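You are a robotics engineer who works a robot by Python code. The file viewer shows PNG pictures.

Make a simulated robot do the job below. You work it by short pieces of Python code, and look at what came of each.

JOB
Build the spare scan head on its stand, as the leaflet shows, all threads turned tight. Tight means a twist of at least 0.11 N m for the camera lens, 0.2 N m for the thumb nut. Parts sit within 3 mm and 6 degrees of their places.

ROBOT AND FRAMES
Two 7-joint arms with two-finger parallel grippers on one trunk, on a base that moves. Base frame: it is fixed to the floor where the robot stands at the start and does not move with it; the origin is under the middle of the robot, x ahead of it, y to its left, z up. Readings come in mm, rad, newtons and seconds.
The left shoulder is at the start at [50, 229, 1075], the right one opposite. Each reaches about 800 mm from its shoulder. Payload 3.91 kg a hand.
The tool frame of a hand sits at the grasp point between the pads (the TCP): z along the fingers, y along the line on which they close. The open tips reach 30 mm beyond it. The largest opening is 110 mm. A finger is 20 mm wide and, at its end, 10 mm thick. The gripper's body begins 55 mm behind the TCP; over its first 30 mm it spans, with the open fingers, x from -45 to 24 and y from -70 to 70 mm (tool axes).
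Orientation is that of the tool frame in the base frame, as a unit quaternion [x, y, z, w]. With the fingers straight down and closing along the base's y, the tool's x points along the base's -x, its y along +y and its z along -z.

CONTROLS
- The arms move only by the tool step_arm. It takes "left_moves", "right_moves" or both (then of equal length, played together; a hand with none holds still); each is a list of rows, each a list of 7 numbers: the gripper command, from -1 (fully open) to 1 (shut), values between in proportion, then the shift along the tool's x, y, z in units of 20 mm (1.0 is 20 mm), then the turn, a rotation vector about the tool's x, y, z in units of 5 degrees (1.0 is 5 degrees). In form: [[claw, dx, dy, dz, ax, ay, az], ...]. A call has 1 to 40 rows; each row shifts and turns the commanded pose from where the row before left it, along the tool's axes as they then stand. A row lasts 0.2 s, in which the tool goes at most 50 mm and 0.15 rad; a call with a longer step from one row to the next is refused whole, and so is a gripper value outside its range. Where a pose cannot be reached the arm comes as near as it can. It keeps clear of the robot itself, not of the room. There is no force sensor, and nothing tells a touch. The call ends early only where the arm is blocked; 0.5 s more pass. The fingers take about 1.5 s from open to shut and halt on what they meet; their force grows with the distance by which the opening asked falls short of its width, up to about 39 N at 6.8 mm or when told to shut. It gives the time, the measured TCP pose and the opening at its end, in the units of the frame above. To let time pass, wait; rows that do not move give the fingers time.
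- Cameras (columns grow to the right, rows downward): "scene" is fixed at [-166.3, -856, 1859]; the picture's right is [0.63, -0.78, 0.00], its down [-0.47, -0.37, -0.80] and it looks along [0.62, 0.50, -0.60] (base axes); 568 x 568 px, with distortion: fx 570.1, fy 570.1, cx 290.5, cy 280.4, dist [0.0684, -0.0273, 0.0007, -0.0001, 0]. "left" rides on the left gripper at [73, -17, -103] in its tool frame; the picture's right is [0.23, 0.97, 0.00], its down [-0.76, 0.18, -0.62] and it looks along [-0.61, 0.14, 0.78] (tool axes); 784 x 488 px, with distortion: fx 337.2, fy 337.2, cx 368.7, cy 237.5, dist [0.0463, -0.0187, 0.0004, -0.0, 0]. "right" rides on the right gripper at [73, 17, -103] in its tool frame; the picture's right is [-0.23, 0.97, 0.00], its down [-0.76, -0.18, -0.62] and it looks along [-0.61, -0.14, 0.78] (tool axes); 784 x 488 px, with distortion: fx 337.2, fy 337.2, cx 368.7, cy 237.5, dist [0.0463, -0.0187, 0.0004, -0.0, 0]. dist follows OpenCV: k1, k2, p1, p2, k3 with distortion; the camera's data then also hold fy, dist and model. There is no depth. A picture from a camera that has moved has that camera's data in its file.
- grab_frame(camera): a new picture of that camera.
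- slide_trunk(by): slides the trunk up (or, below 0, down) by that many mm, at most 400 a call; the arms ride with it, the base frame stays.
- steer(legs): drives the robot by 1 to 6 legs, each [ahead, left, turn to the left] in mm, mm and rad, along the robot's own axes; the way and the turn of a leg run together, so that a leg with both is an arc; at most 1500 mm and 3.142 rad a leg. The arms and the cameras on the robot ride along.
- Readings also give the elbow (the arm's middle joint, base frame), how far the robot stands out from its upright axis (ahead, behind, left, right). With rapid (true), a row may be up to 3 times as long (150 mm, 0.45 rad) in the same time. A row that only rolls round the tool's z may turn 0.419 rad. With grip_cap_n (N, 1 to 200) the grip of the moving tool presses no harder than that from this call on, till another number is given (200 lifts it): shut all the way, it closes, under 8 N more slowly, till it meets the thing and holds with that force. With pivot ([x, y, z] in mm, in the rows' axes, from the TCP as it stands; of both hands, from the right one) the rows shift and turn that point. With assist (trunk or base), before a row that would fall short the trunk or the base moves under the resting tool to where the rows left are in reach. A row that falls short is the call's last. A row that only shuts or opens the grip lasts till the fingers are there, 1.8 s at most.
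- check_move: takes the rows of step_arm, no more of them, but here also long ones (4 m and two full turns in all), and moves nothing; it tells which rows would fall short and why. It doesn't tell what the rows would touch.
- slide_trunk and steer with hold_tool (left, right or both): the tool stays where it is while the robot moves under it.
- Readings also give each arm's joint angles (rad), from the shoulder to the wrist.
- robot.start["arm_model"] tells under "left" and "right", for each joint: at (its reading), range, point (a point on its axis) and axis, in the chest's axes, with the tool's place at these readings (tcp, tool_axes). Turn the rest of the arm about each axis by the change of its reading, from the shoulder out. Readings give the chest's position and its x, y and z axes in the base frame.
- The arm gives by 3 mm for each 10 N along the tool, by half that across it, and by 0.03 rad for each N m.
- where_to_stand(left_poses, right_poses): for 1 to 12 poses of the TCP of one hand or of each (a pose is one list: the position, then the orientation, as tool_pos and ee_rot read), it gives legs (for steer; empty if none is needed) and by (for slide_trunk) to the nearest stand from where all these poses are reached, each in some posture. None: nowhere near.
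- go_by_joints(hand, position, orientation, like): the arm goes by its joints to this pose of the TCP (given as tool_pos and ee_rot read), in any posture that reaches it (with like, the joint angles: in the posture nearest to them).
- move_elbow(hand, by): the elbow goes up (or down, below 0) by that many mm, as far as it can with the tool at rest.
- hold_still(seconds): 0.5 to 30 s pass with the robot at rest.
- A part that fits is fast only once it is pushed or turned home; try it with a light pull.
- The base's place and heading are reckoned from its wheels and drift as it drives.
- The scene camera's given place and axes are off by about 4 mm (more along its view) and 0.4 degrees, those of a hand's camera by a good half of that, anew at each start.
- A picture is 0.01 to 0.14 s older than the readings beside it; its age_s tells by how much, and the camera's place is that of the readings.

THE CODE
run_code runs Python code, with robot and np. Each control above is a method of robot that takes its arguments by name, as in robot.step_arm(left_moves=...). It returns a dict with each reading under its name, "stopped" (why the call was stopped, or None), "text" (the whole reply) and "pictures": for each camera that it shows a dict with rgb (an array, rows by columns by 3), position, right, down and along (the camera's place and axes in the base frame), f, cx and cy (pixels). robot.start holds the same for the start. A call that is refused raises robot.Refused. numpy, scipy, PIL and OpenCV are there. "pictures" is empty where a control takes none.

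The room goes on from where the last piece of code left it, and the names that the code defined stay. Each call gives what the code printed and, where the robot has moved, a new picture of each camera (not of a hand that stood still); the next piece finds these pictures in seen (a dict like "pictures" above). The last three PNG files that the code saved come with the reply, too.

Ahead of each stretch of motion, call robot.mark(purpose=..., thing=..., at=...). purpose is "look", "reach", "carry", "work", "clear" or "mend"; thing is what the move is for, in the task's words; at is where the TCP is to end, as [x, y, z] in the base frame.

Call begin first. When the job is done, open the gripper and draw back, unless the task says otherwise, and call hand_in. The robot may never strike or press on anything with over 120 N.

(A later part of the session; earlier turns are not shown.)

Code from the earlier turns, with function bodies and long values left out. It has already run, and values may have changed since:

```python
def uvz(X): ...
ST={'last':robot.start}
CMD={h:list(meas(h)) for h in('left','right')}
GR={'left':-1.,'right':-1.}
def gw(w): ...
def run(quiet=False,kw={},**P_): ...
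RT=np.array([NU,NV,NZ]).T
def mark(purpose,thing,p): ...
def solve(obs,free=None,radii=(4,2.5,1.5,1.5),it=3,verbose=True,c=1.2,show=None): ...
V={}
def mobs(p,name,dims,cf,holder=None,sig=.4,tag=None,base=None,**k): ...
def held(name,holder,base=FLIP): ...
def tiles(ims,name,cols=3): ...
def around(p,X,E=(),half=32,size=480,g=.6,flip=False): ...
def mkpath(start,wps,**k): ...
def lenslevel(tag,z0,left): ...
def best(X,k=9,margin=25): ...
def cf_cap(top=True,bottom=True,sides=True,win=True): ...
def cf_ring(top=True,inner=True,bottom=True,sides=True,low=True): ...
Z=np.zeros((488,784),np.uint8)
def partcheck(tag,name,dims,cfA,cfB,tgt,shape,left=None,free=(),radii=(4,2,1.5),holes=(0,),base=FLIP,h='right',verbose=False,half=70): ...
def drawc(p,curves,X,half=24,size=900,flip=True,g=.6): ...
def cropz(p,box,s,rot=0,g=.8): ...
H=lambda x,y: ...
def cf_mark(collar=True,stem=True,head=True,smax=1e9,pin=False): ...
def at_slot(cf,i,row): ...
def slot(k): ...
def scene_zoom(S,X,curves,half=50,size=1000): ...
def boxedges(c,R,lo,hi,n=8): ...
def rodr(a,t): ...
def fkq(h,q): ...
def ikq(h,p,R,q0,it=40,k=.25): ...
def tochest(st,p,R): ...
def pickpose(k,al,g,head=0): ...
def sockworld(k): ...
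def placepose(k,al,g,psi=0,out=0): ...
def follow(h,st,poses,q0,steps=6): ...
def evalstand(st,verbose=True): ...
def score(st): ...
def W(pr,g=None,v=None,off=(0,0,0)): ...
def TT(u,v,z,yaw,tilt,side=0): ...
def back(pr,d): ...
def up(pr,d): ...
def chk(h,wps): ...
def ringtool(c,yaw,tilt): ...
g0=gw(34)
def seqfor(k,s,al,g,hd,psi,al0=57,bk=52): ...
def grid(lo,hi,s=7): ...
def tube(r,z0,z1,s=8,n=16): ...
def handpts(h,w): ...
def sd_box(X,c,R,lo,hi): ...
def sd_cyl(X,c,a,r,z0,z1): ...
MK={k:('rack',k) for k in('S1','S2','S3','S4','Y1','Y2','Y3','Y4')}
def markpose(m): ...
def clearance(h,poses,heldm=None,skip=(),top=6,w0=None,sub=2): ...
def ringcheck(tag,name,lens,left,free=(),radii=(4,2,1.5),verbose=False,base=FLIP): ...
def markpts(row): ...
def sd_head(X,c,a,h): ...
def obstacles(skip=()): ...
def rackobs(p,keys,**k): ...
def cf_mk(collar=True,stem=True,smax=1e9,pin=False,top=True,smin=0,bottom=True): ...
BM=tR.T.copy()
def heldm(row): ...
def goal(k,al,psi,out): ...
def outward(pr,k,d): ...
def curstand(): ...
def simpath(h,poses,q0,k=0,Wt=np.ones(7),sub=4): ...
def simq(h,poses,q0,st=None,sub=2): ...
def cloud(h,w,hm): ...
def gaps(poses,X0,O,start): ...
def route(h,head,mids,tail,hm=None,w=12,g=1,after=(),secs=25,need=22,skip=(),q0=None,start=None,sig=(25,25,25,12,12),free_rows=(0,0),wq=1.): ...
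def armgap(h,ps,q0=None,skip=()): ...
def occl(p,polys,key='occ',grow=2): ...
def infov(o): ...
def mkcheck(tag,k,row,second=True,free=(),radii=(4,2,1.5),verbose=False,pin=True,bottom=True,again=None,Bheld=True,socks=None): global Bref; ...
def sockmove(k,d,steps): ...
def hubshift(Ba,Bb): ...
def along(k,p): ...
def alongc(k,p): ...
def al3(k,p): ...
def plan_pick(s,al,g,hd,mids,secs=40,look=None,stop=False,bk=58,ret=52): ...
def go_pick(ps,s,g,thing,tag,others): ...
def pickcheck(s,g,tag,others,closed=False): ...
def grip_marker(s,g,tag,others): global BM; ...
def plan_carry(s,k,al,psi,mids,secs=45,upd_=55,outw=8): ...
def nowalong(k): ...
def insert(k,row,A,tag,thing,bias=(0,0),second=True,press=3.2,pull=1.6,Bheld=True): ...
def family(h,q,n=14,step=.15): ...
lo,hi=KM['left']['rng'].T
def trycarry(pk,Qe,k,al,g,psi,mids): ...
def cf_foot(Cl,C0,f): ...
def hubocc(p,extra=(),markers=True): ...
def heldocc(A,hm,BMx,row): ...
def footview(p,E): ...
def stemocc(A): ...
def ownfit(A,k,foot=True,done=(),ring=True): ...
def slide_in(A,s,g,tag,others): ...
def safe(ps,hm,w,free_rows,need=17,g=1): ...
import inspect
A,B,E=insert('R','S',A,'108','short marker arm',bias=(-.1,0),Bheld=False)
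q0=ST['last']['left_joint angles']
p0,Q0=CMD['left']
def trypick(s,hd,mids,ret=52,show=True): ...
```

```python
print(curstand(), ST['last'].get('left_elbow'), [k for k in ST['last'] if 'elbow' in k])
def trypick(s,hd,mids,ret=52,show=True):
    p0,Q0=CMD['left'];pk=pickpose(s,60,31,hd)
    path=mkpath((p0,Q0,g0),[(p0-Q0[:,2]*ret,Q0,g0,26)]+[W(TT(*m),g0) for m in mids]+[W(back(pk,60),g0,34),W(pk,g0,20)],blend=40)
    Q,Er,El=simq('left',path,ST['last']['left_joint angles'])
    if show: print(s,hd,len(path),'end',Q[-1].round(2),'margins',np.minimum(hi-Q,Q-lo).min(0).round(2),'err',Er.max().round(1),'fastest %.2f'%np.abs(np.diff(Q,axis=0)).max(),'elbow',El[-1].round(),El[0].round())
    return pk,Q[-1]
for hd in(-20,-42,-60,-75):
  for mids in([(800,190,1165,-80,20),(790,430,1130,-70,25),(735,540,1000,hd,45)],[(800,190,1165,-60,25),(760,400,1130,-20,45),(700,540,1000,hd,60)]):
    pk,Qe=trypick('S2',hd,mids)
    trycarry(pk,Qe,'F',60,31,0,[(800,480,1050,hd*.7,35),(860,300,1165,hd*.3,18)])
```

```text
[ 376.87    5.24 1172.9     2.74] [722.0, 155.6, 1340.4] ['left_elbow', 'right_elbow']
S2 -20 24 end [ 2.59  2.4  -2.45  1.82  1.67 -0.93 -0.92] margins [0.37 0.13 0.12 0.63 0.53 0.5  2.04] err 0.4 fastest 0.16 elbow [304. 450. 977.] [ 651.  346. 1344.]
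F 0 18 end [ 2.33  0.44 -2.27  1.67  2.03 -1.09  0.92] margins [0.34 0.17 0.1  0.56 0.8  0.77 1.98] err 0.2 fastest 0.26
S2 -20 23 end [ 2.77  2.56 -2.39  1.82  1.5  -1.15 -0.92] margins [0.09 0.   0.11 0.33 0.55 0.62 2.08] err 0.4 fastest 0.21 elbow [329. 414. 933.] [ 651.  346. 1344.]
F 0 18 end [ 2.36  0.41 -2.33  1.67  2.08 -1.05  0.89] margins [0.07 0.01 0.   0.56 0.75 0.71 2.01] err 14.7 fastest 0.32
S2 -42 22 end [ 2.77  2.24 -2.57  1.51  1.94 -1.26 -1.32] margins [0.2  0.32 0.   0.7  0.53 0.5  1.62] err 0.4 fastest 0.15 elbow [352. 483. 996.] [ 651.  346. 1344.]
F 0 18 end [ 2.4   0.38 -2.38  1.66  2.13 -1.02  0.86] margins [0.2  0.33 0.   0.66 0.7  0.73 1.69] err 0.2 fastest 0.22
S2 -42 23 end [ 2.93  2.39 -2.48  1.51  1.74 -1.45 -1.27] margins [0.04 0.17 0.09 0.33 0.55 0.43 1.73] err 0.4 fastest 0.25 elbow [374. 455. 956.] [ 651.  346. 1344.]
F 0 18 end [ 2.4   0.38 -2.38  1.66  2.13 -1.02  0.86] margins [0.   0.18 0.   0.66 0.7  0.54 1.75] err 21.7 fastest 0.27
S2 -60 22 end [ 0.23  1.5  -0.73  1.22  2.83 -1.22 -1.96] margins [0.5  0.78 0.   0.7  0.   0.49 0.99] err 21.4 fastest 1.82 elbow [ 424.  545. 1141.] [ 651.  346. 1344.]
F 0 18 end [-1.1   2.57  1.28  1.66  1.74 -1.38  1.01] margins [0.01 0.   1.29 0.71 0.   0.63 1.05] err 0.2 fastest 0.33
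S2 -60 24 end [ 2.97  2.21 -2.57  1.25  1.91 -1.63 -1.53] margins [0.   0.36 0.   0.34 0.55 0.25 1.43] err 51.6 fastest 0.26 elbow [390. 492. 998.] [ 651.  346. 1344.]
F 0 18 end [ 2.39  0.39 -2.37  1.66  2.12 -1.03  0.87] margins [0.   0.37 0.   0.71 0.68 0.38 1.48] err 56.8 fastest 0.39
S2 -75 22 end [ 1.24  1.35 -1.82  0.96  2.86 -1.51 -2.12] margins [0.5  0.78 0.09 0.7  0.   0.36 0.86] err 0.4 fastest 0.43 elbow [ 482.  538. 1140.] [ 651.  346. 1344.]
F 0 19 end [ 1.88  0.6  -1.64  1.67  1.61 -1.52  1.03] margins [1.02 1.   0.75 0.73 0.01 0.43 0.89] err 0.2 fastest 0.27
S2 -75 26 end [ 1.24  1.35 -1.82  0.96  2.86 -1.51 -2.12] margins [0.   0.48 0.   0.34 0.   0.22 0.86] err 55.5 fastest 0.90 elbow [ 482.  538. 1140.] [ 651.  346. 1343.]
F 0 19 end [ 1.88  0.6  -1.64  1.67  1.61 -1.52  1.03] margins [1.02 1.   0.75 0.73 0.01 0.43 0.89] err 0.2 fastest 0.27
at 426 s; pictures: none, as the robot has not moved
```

```python
q0=ST['last']['left_joint angles']
ps=plan_pick('S2',60,31,-22,[(800,190,1165,-80,20),(790,430,1130,-70,25),(725,540,1000,-25,45)],secs=45,stop=True,bk=60)
print(safe(ps,None,34,(2,1),g=g0))
Q,Er,El=simq('left',ps,q0)
d=gaps(ps,cloud('left',34,None),obstacles(),(CMD['left'][0],CMD['left'][1],g0))
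for p,q,e,dd in zip(ps,Q,El,d): print(uvz(p[0]).round(),q.round(2),e.round(),round(dd))
```

```text
tries 148 cost 46.9 [[801.0, 189.0, 1162.0, -91.0, 15.0], [807.0, 327.0, 1123.0, -66.0, 39.0], [688.0, 547.0, 1089.0, -41.0, 53.0]]
rows 21 err 0.4 min margins [0.37 0.13 0.11 0.6  0.54 0.52 2.  ] end q [ 2.47  2.43 -2.24  1.84  1.79 -1.08 -1.  ] fastest joint 0.16 gaps [5, 5, 12, 18, 25, 40, 35, 35, 42, 58, 76, 99, 99, 99, 99, 99, 85, 55, 29, 14, 14]
left 21 rows; nearest: finger-S1head 4@0, finger-S1stem 9@0, finger-S2head 12@20, finger-lens 17@3, finger-nut 18@2, finger-sockR 24@0, finger-hub 27@1
(109, 'lens', 0) every row is in reach
safe False
False
[ 791.   46. 1070.] [ 2.22  0.38 -2.1   1.81  2.26 -1.   -0.5 ] [ 651.  346. 1344.] 5
[ 791.   52. 1092.] [ 2.26  0.4  -2.07  1.8   2.29 -1.05 -0.52] [ 643.  353. 1350.] 5
[ 792.   72. 1117.] [ 2.29  0.46 -2.06  1.79  2.32 -1.13 -0.56] [ 630.  369. 1355.] 12
[ 796.  111. 1132.] [ 2.32  0.56 -2.07  1.79  2.33 -1.2  -0.64] [ 614.  397. 1351.] 18
[ 799.  150. 1147.] [ 2.35  0.66 -2.08  1.77  2.33 -1.29 -0.73] [ 597.  420. 1346.] 25
[ 802.  191. 1156.] [ 2.37  0.77 -2.1   1.76  2.32 -1.33 -0.79] [ 578.  447. 1334.] 40
[ 805.  228. 1151.] [ 2.38  0.91 -2.13  1.79  2.3  -1.3  -0.8 ] [ 553.  478. 1312.] 35
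[ 806.  259. 1142.] [ 2.38  1.04 -2.15  1.81  2.29 -1.26 -0.8 ] [ 530.  501. 1289.] 35
[ 807.  289. 1133.] [ 2.37  1.16 -2.17  1.82  2.28 -1.22 -0.8 ] [ 506.  519. 1264.] 42
[ 804.  324. 1124.] [ 2.38  1.3  -2.19  1.82  2.26 -1.2  -0.81] [ 478.  534. 1236.] 58
[ 790.  362. 1117.] [ 2.42  1.46 -2.2   1.84  2.21 -1.23 -0.81] [ 443.  544. 1203.] 76
[ 770.  399. 1111.] [ 2.45  1.62 -2.18  1.85  2.15 -1.29 -0.81] [ 411.  547. 1168.] 99
[ 750.  435. 1106.] [ 2.48  1.75 -2.14  1.83  2.1  -1.37 -0.83] [ 385.  543. 1135.] 99
[ 730.  472. 1100.] [ 2.49  1.87 -2.08  1.8   2.07 -1.43 -0.86] [ 364.  536. 1108.] 99
[ 711.  508. 1094.] [ 2.49  1.96 -2.03  1.74  2.04 -1.49 -0.89] [ 348.  527. 1087.] 99
[ 694.  538. 1077.] [ 2.48  2.05 -1.99  1.71  2.01 -1.49 -0.93] [ 331.  516. 1067.] 99
[ 689.  542. 1043.] [ 2.47  2.15 -2.03  1.75  1.96 -1.4  -0.95] [ 313.  500. 1045.] 85
[ 688.  538. 1009.] [ 2.46  2.25 -2.09  1.8   1.91 -1.3  -0.96] [ 299.  484. 1027.] 55
[687. 535. 976.] [ 2.46  2.33 -2.16  1.83  1.85 -1.19 -0.97] [ 287.  466. 1009.] 29
[687. 531. 946.] [ 2.47  2.41 -2.22  1.84  1.8  -1.11 -0.99] [278. 450. 994.] 14
[686. 530. 935.] [ 2.47  2.43 -2.24  1.84  1.79 -1.08 -1.  ] [276. 444. 989.] 14
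at 426 s; pictures: scene
```

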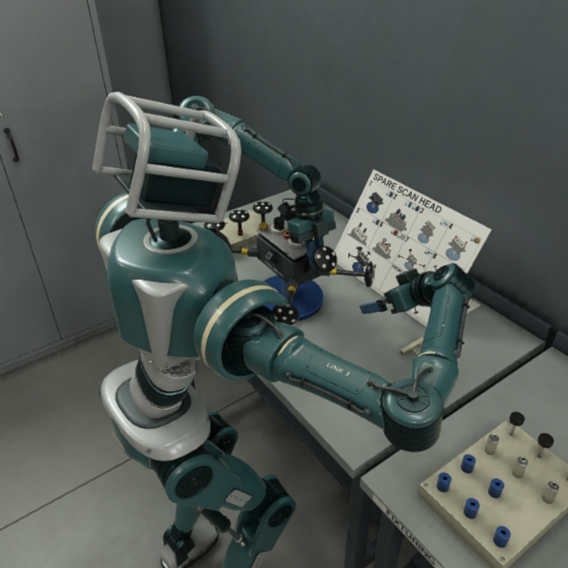

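```python
def mkpick(s,hd,mids,ret=64,bk=60):
    p0,Q0=CMD['left'];pk=pickpose(s,60,31,hd)
    return mkpath((p0,Q0,g0),[(p0-Q0[:,2]*ret,Q0,g0,26)]+[W(TT(*m),g0) for m in mids]+[W(back(pk,bk),g0,34)],blend=30)
def show(ps,hm=None,w=34,g=g0):
    Q,Er,El=simq('left',ps,ST['last']['left_joint angles'])
    d=gaps(ps,cloud('left',w,hm),obstacles(),(CMD['left'][0],CMD['left'][1],g))
    print('margins',np.minimum(hi-Q,Q-lo).min(0).round(2),'err',Er.max().round(1),'gaps',d.round().astype(int).tolist())
ps=mkpick('S2',-22,[(801,189,1165,-88,16),(803,335,1125,-66,36),(695,540,1065,-38,53)])
show(ps);ok=safe(ps,None,34,(3,2),g=g0)
GRo=GR['left'];GR['left']=g0;clearance('left',ps,top=7);GR['left']=GRo
for p in ps[:4]+ps[-4:]: print(uvz(p[0]).round())
```

```text
margins [0.47 0.13 0.33 0.66 0.53 0.57 2.  ] err 0.4 gaps [5, 5, 7, 28, 25, 39, 43, 39, 41, 56, 72, 96, 99, 99, 99, 98, 78, 49, 25, 14, 13]
safe True
left 21 rows; nearest: finger-S1head 4@0, finger-S1stem 9@0, finger-S2head 12@20, finger-nut 22@2, finger-sockR 24@0, finger-lens 24@4, finger-hub 27@0
[ 791.   46. 1069.]
[ 791.   52. 1090.]
[ 791.   63. 1115.]
[ 794.   93. 1134.]
[ 692.  535. 1006.]
[690. 533. 973.]
[687. 531. 945.]
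[686. 530. 935.]
at 426 s; pictures: scene
```

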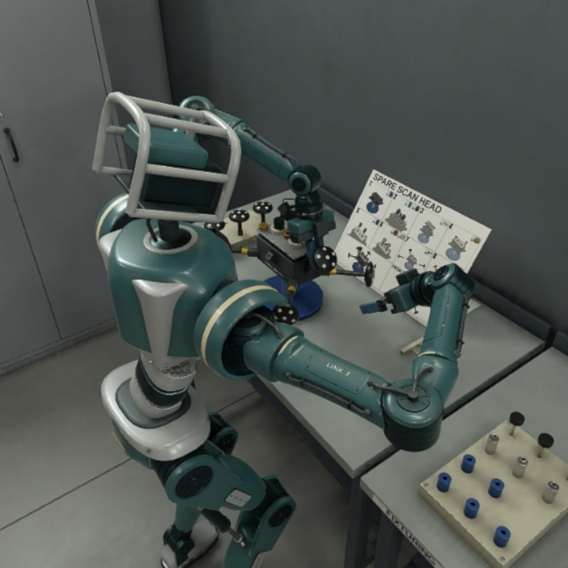

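```python
p0,Q0=CMD['left']
mark('clear','short marker arm',p0-Q0[:,2]*64)
run(left=[(p0,Q0,g0)],quiet=True)
mark('reach','short marker arm',W(pickpose('S2',60,31,-22))[0])
r=run(left=ps+[ps[-1]]*2)
A,E=pickcheck('S2',31,'109',['S3','S4'])
```

```text
left t 431.7 uvz [686.13 529.31 934.8 ] err [-0.2  -1.08 -0.52] rot err deg [ 0.08  0.12 -0.05] w 33.5 q [2.368, 2.375, -2.244, 1.847, 1.874, -0.984, -1.026] elbow [ 264.96  456.26 1011.2 ] chest z 1172.6
d_M109 [-0.93  1.92  0.7   0.04  0.03  0.02] +- [0.59 0.26 0.28 0.09 0.06 0.05]
M109/S2 n43 0.24; M109/S3 n43 0.34; M109/S4 n23 0.33
grip point in tool [-0.51  0.19 85.09] axis [-0.86 -0.   -0.5 ] err [-1.01  0.38  0.31] [-0.02  0.18 -0.07]
at 432 s; pictures: scene, left, t.png
```

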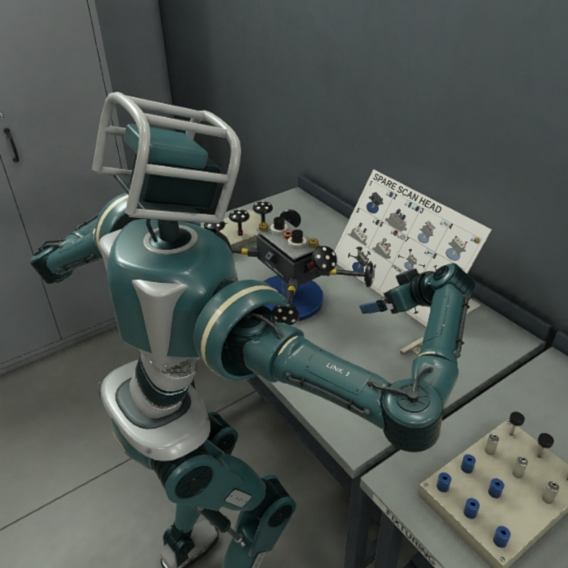

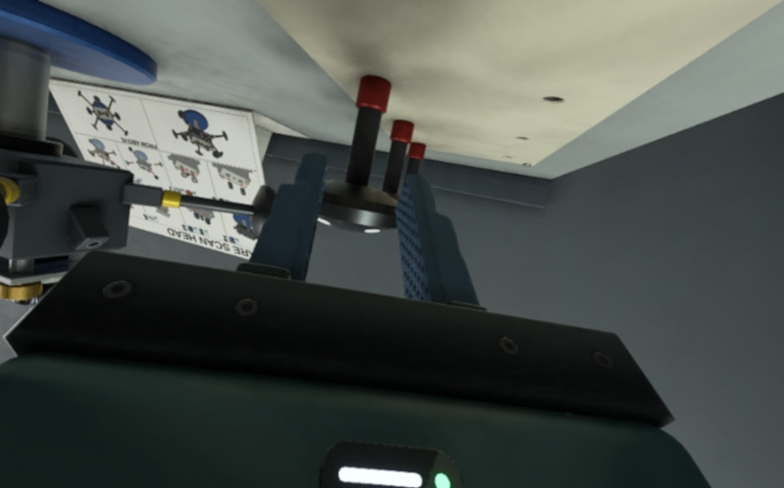

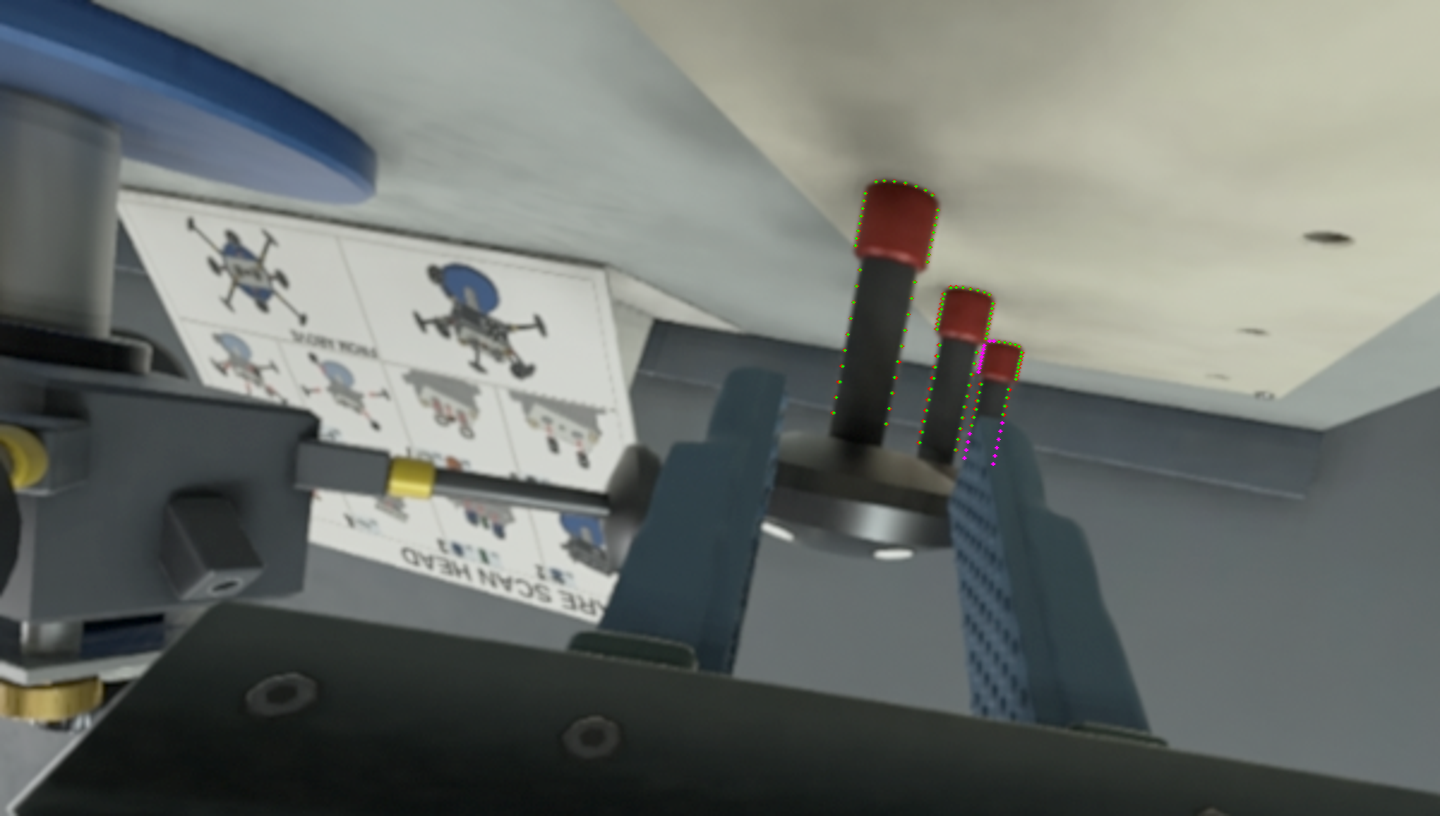

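```python
A,E=slide_in(A,'S2',31,'110',['S3','S4'])
```

```text
left 5 rows; nearest: finger-S2head 4@3, finger-S2stem 9@4, cam-rack 15@4, finger-rack 30@2
d_M110 [0.9  1.71 0.8  0.06 0.02 0.03] +- [0.46 0.15 0.13 0.08 0.05 0.05]
M110/S2 n43 0.48; M110/S3 n31 0.34; M110/S4 n9 0.57
grip point in tool [-0.   -1.75 21.69] axis [-0.86 -0.   -0.5 ] err [ 1.63  1.13 -0.97] [ 0.02  0.23 -0.11]
at 433 s; pictures: scene, left, t.png
```

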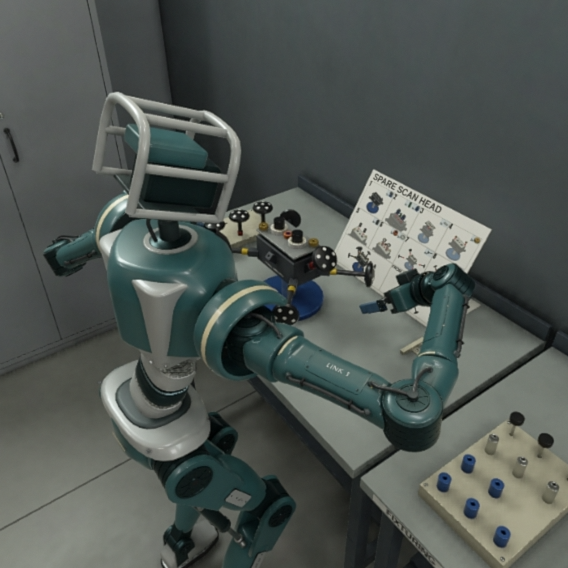

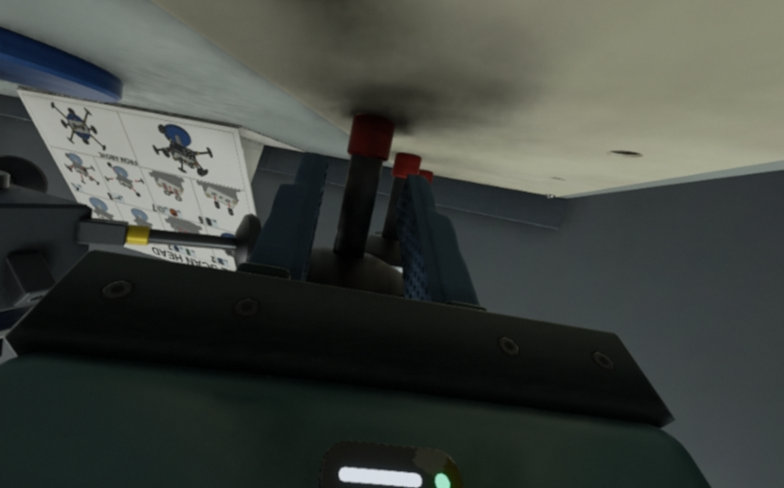

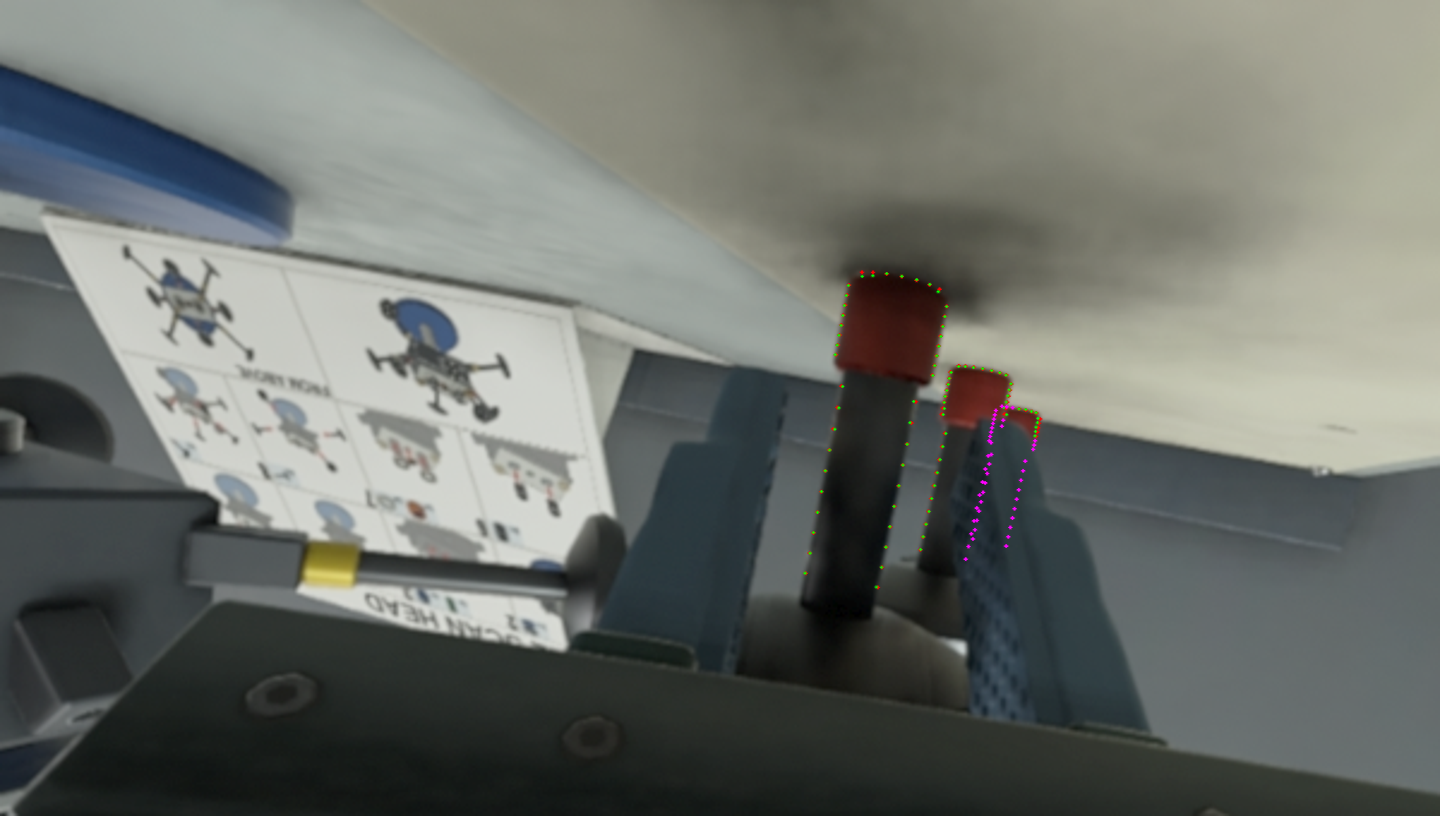

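```python
p0,Q0=CMD['left']
run(left=[(p0+Q0@[0,-1.1,-.8],Q0,gw(24))],quiet=True)
A=grip_marker('S2',31,'111',['S3','S4']);print(A['w'])
```

```text
width 12.5 t 434.8
d_M111 [ 1.33  1.09  0.53 -0.03 -0.04  0.11] +- [0.5  0.18 0.14 0.11 0.05 0.05]
M111/S2 n28 0.24; M111/S3 n25 0.51; M111/S4 n16 0.18
grip point in tool [ 0.25 -0.4  22.55] axis [-0.86 -0.   -0.5 ] err [ 1.58  0.85 -0.74] [-0.08  0.19 -0.  ]
in hand [27.06 -0.32 38.12]
12.5
at 435 s; pictures: scene, left, t.png
```

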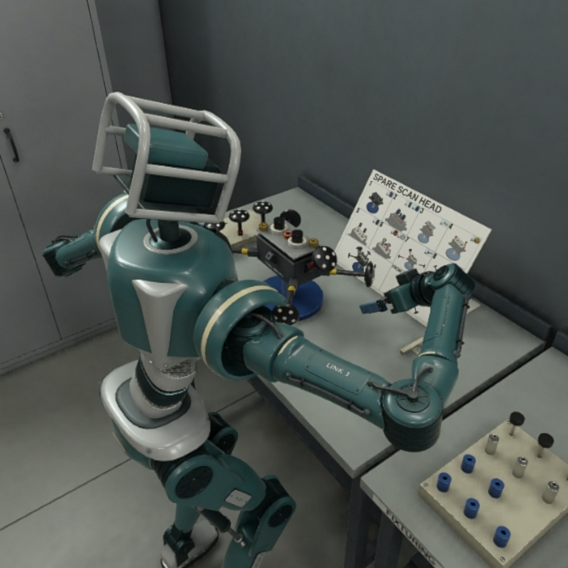

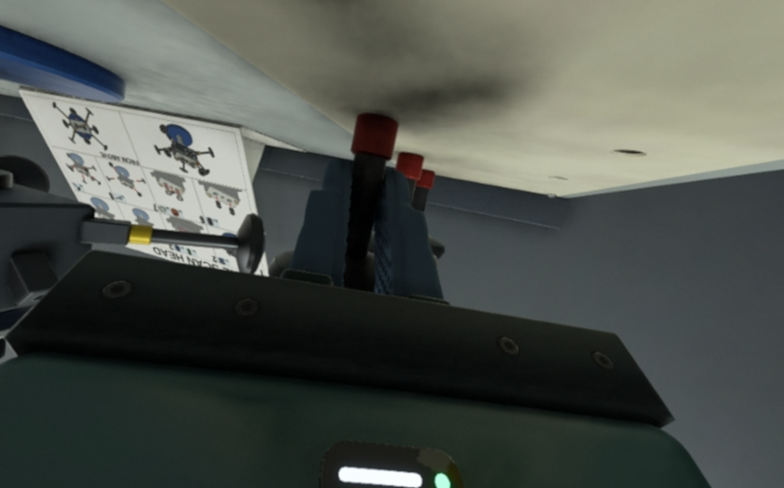

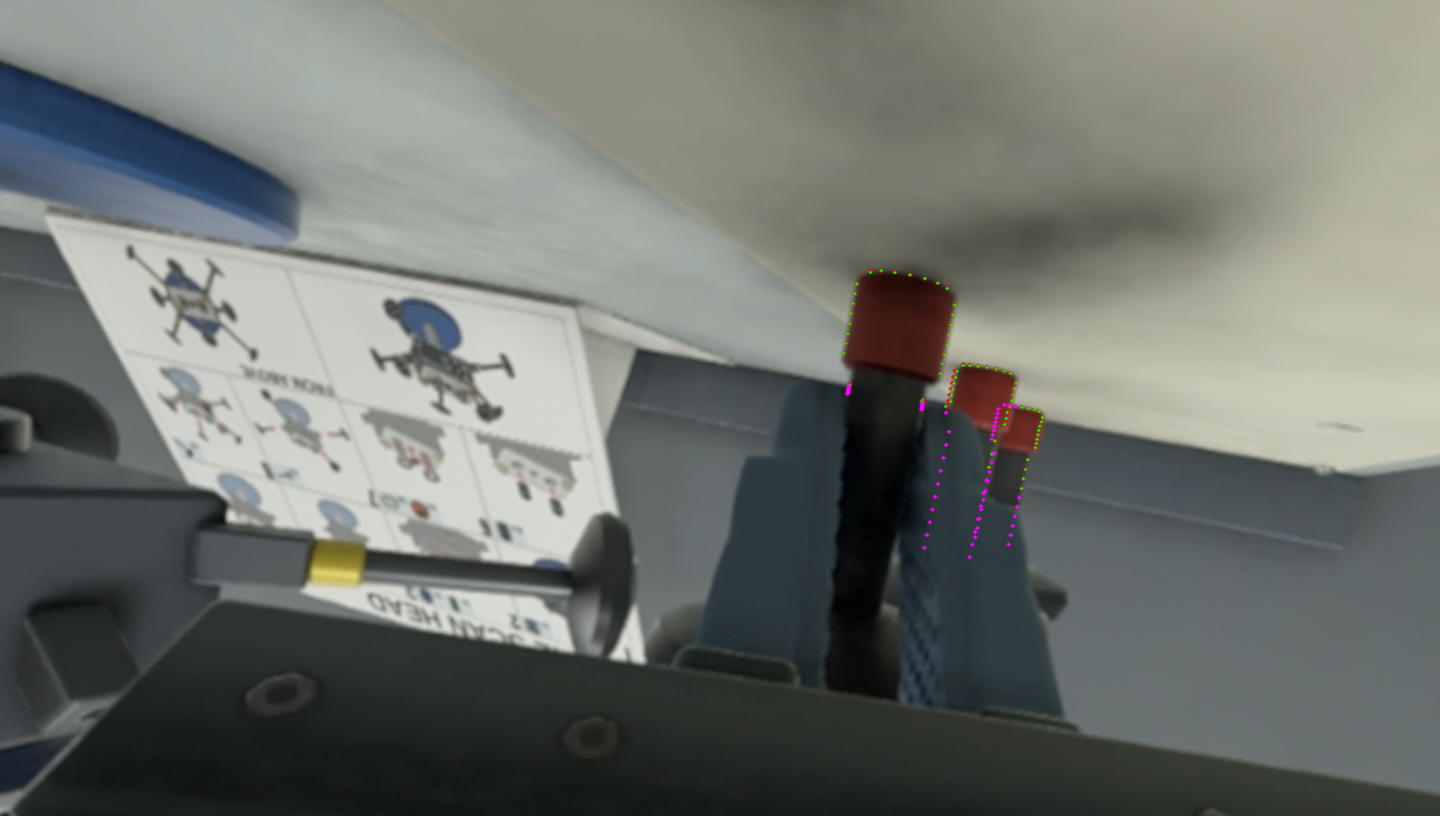

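```python
ps=plan_carry('S2','F',60,0,[(775,480,1040,-18,40),(870,310,1135,-6,20)],secs=45,upd_=40)
show(ps,heldm('S'),12,1);print(safe(ps,heldm('S'),12,(3,3)))
for p in ps: print(uvz(p[0]).round(),end=' ')
```

```text
tries 187 cost 27.8 [[800.0, 395.0, 1028.0, -21.0, 31.0], [873.0, 281.0, 1067.0, -6.0, 33.0]]
rows 16 err 0.3 min margins [0.48 0.28 0.1  0.45 0.95 0.79 1.94] end q [ 2.19  0.51 -2.14  1.7   1.86 -1.15  1.  ] fastest joint 0.29 gaps [-11, -2, 14, 34, 39, 55, 57, 49, 44, 26, 27, 23, 22, 21, 8, 5]
left 16 rows; nearest: pin-rack -11@0, pin-sockF 5@15, pin-table 12@0, pin-hub 19@15, head-S3head 26@0, pin-Y3stem 26@9, finger-hub 28@9, body-lens 28@10, pin-sockFL 30@9
(87, 'rack', 0) every row is in reach [[0.0, 0.0, 4.6], [0.0, 0.0, 17.8], [2.3, -4.0, 37.6], [17.8, -30.4, 60.1]]
margins [0.48 0.28 0.1  0.45 0.96 0.81 2.  ] err 0.3 gaps [-11, -2, 14, 34, 39, 55, 57, 49, 44, 26, 27, 23, 22, 21, 8, 5]
safe True
True
[734. 510. 910.] [734. 510. 923.] [737. 506. 943.] [752. 479. 966.] [769. 450. 987.] [ 786.  421. 1009.] [ 805.  390. 1027.] [ 825.  358. 1040.] [ 846.  326. 1051.] [ 865.  292. 1063.] [ 876.  257. 1077.] [ 880.  220. 1093.] [ 883.  183. 1109.] [ 886.  165. 1094.] [ 886.  165. 1074.] [ 884.  165. 1072.]
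at 435 s; pictures: scene
```

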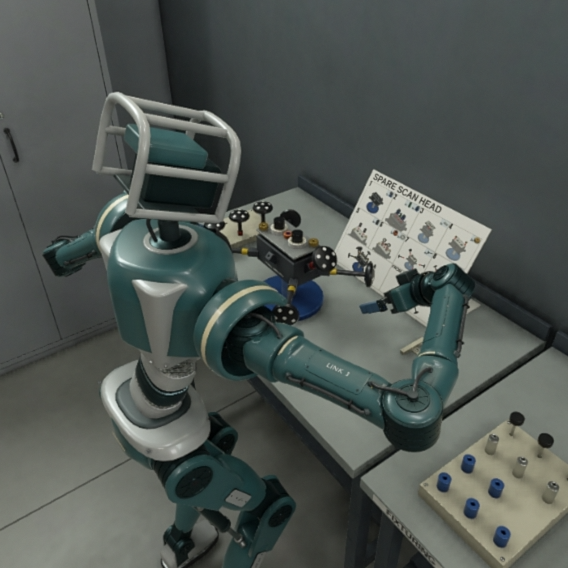

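```python
def mkcarry(k,mids,upd_=40,outw=8,lift=38):
    p0,Q0=CMD['left'];pre=goal(k,60,0,19);o=outward(pre,k,outw)
    tail=[W((o[0]-o[1][:,2]*upd_*.5+[0,0,upd_*.5],o[1]),1),W(outward(pre,k,outw-2),1,28),W(pre,1,12)]
    return mkpath((p0,Q0,1),[(p0+[0,0,lift],Q0,1,16)]+[W(TT(*m),1) for m in mids]+tail,blend=40)
ps2=mkcarry('F',[(795,410,1035,-20,34),(872,285,1090,-7,27)])
show(ps2,heldm('S'),12,1);clearance('left',ps2,heldm('S'),top=9);print([uvz(q[0]-CMD['left'][0]).round(1).tolist() for q in ps2[:4]])
use=ps2 if safe(ps2,heldm('S'),12,(3,3)) else ps
print(use is ps2)
mark('carry','short marker arm',W(goal('F',60,0,0))[0])
r=run(left=use+[use[-1]]*3)
A,B,E=mkcheck('112','F','S',verbose=True,radii=(6,4,2,1.5),free=['hm'],Bheld=False)
```

```text
margins [0.48 0.28 0.1  0.45 0.96 0.8  2.  ] err 0.3 gaps [-11, -2, 15, 36, 40, 55, 69, 60, 61, 44, 24, 20, 21, 21, 9, 5]
left 16 rows; nearest: pin-rack -11@0, pin-sockF 5@15, pin-table 13@0, pin-hub 19@15, head-S3head 26@0, stem-hub 34@10, finger-S3head 36@3, finger-hub 42@9, stem-S3head 46@4
[[0.0, 0.0, 4.7], [0.0, 0.0, 18.1], [2.4, -3.9, 38.6], [17.8, -28.6, 64.0]]
safe True
True
left t 438.7 uvz [ 883.88  163.93 1070.3 ] err [ 0.34 -0.72 -1.34] rot err deg [ 0.2  -0.04  0.28] w 12.5 q [2.07, 0.564, -1.977, 1.702, 1.749, -1.264, 1.031] elbow [ 652.1   398.34 1295.9 ] chest z 1172.5
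d_B112 [-0.03 -2.04 -3.18  0.58  0.06 -0.16] +- [0.58 0.73 0.64 0.1  0.09 0.09]
d_M112 [ 0.45  1.2  -1.13 -0.01 -0.32  0.02] +- [0.1  0.13 0.18 0.14 0.07 0.09]
hm [27.19 -0.3  37.98  0.12 -0.11  0.  ] +- [0.14 0.05 0.38 0.24 0.29 0.  ]
M112/plate n17 0.47; M112/sock n0 0.00; M112/sock n8 0.66; M112/sring n14 0.47; M112/held n43 0.29; B112/plate n14 0.39; B112/sock n46 0.51; B112/sring n0 0.00
112 F tip in socket [-0.04 -1.87  3.74] collar [-0.06 -1.74 17.72] tilt [-0.05  0.52] hm [27.19 -0.3  37.98  0.12 -0.11  0.  ] err in socket axes [-0.08 -1.62 -1.37] [-0.08 -0.41 -0.24] w 12.5
at 439 s; pictures: scene, left, t.png
```

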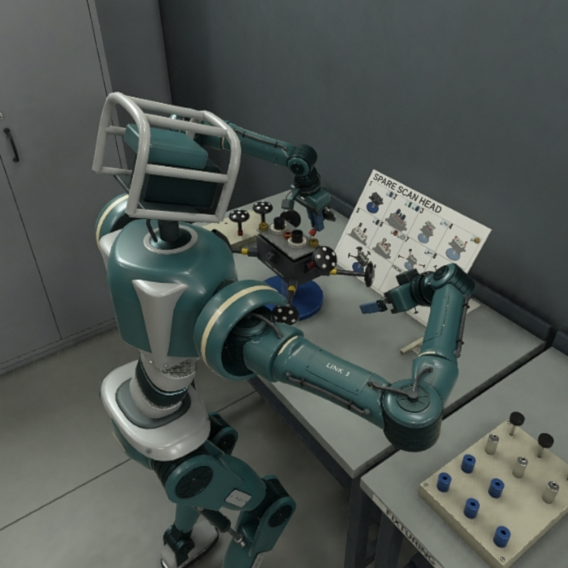

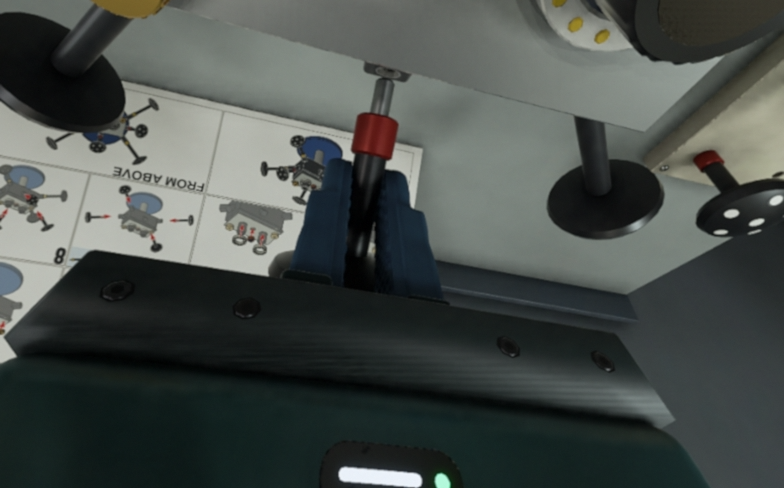

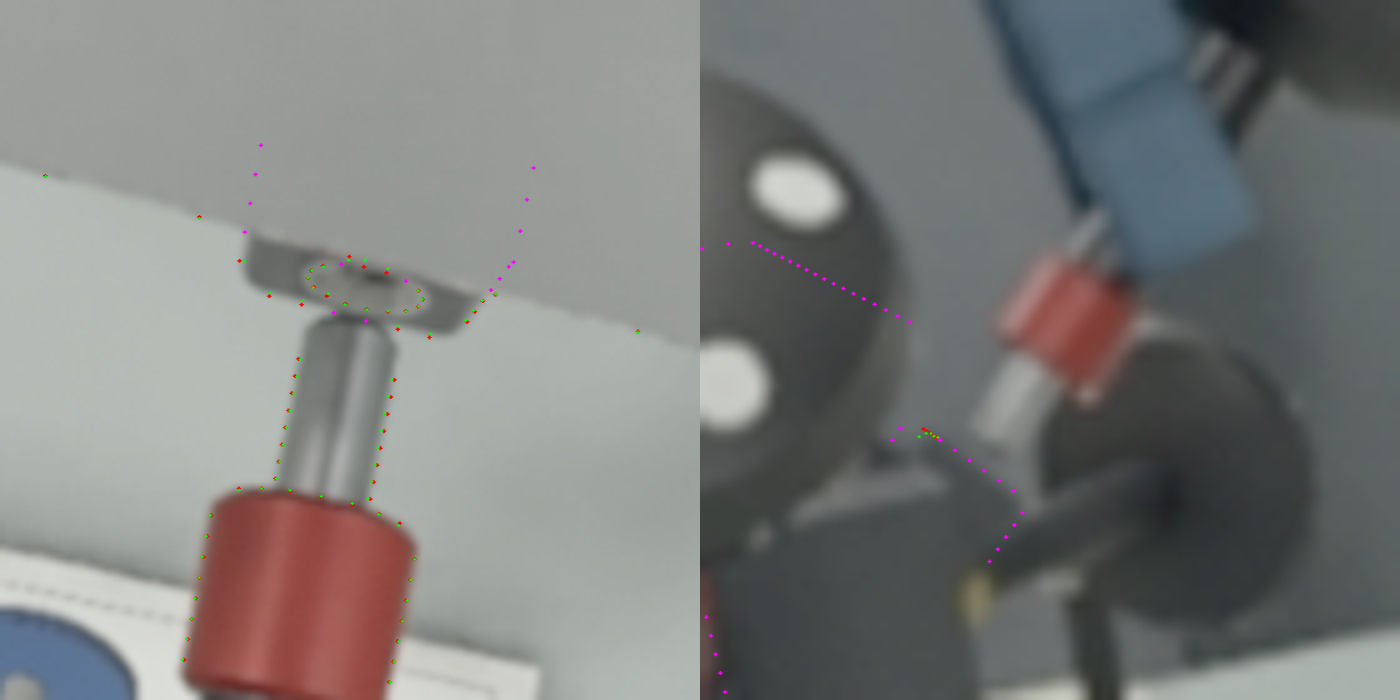

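```python
Eb=mobs(B,'hm',['md','LS'],cf_mk(pin='sides',smax=17,top=False,bottom=False),A,base=BM,tag='heldB',occ=Z)
ims=[around(B,sockworld('F')[0]+sockworld('F')[1][:,2]*18,E,half=30,size=700,g=.55,flip=True)]
c,R=held('hm',A,BM);sc,S=sockworld('F')
import copy
keep={k:V[k].copy() for k in('d_M112','d_B112','hm')}
solve(E+[Eb],free=['d_M112','d_B112'],radii=(2,1.5,1.2))
c,R=held('hm',A,BM);print('tip',S.T@(c-R[:,2]*V['md'][7]-sc))
ims+=[around(B,sockworld('F')[0]+sockworld('F')[1][:,2]*18,E+[Eb],half=30,size=700,g=.55,flip=True)]
tiles(ims,'t.png',2)
```

```text
d_B112 [-0.   -2.   -3.6   0.67 -0.06 -0.08] +- [0.57 0.71 0.61 0.1  0.08 0.09]
d_M112 [ 0.65  1.15 -1.44  0.1  -0.24 -0.  ] +- [0.09 0.12 0.15 0.13 0.07 0.09]
M112/plate n17 0.47; M112/sock n0 0.00; M112/sock n8 0.72; M112/sring n14 0.53; M112/held n43 0.29; B112/plate n14 0.62; B112/sock n46 0.42; B112/sring n0 0.00; B112/heldB n51 0.64
tip [ 0.02 -2.15  3.63]
at 439 s; pictures: t.png
```

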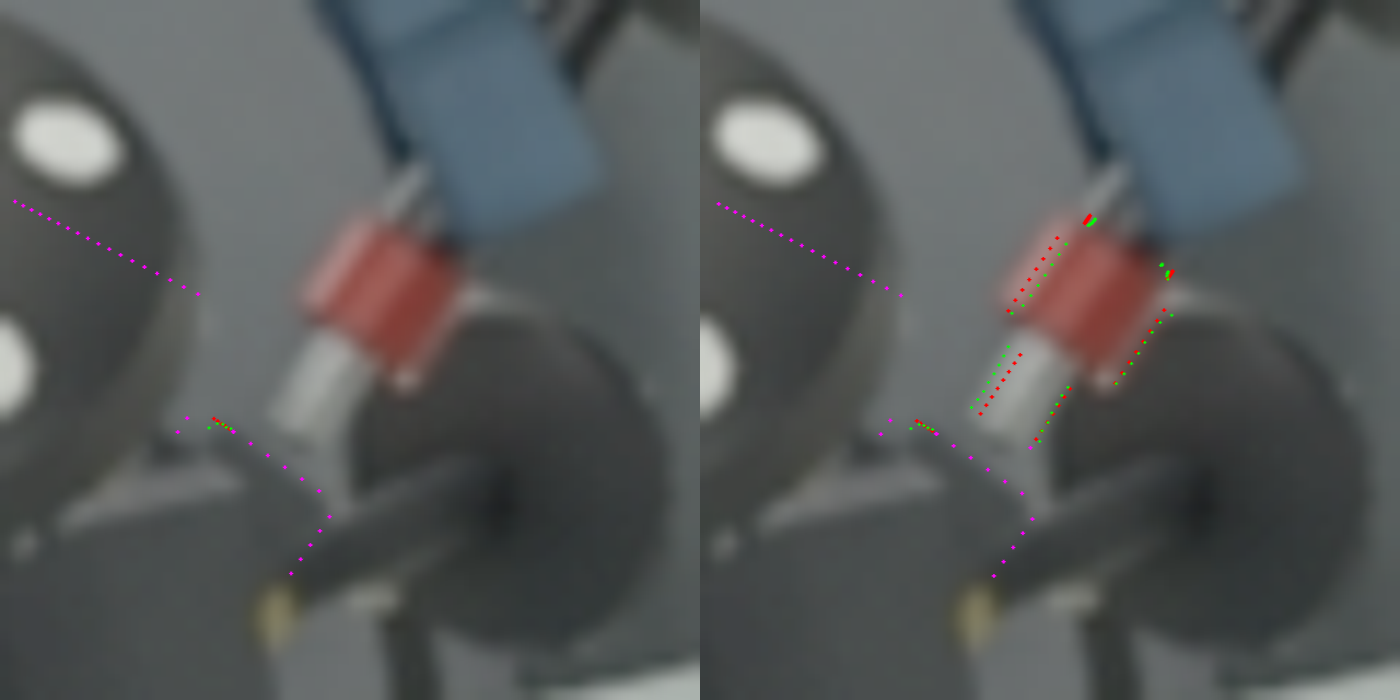

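```python
V.update({k:v.copy() for k,v in keep.items()})
sockmove('F',(0,1.4),[.4,.8,.8,.8])
A,B,E=mkcheck('113','F','S',radii=(4,2,1.5),Bheld=False)
```

```text
113 F tip in socket [-0.81  0.68  3.53] collar [-0.73  0.78 17.52] tilt [0.3 0.4] hm [27.19 -0.3  37.98  0.12 -0.11  0.  ] err in socket axes [-0.59 -0.58 -0.74] [-0.14 -0.3   0.21] w 12.5
at 440 s; pictures: scene, t.png
```

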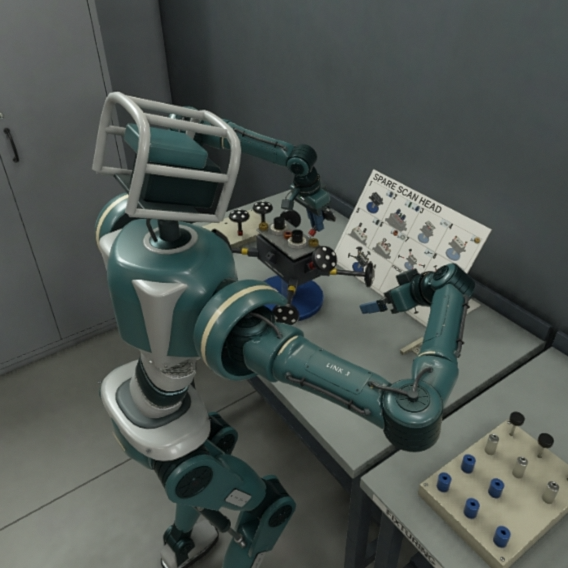

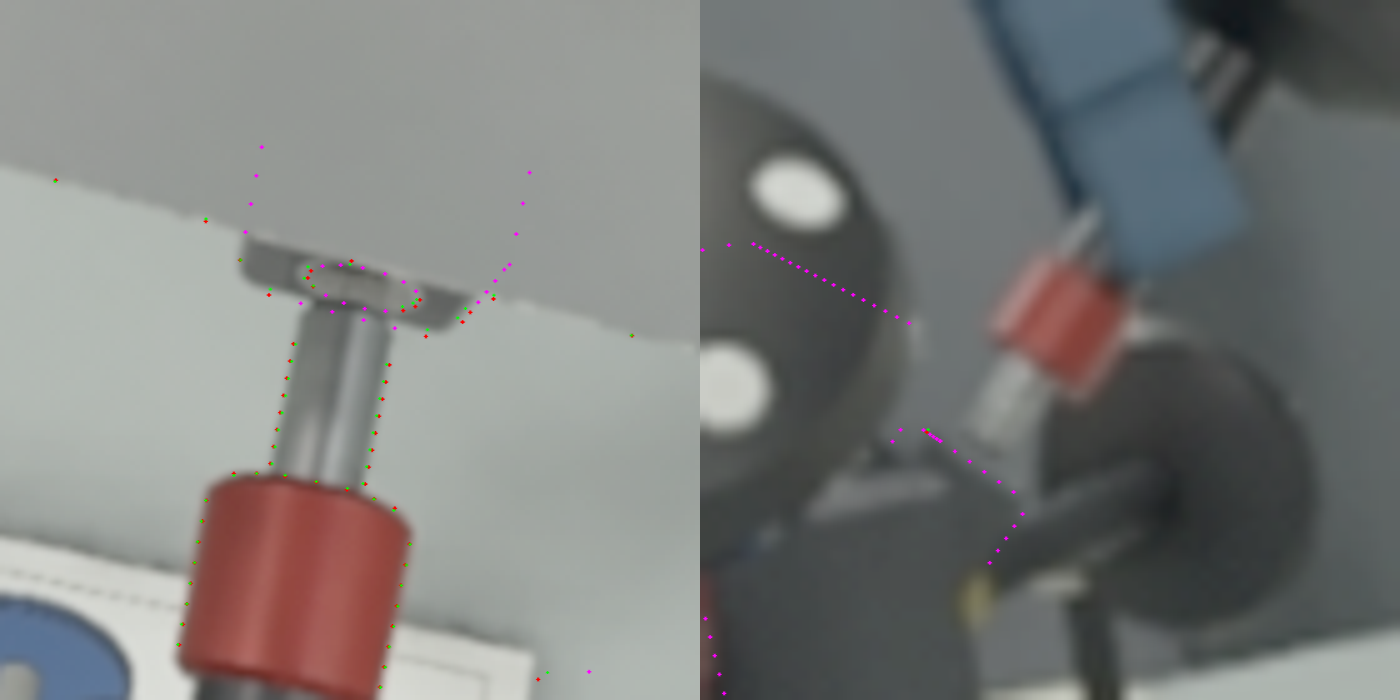

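```python
A,B,E=insert('F','S',A,'114','short marker arm',bias=(-.2,.5),Bheld=False)
```

```text
entry: travel 7.92, short by -0.99
home: travel 16.27 (expected 16.84), pressing by 3.76
pull: came out 0.00, pulling by 1.60
114q F tip in socket [ -0.29   0.26 -13.89] collar [-0.25  0.29  0.09] tilt [0.19 0.09] hm [27.19 -0.3  37.98  0.12 -0.11  0.  ] err in socket axes [-0.73 -1.12 -3.39] [-0.19  0.01 -0.01] w 12.5
at 443 s; pictures: scene, left, t.png, t2.png
```

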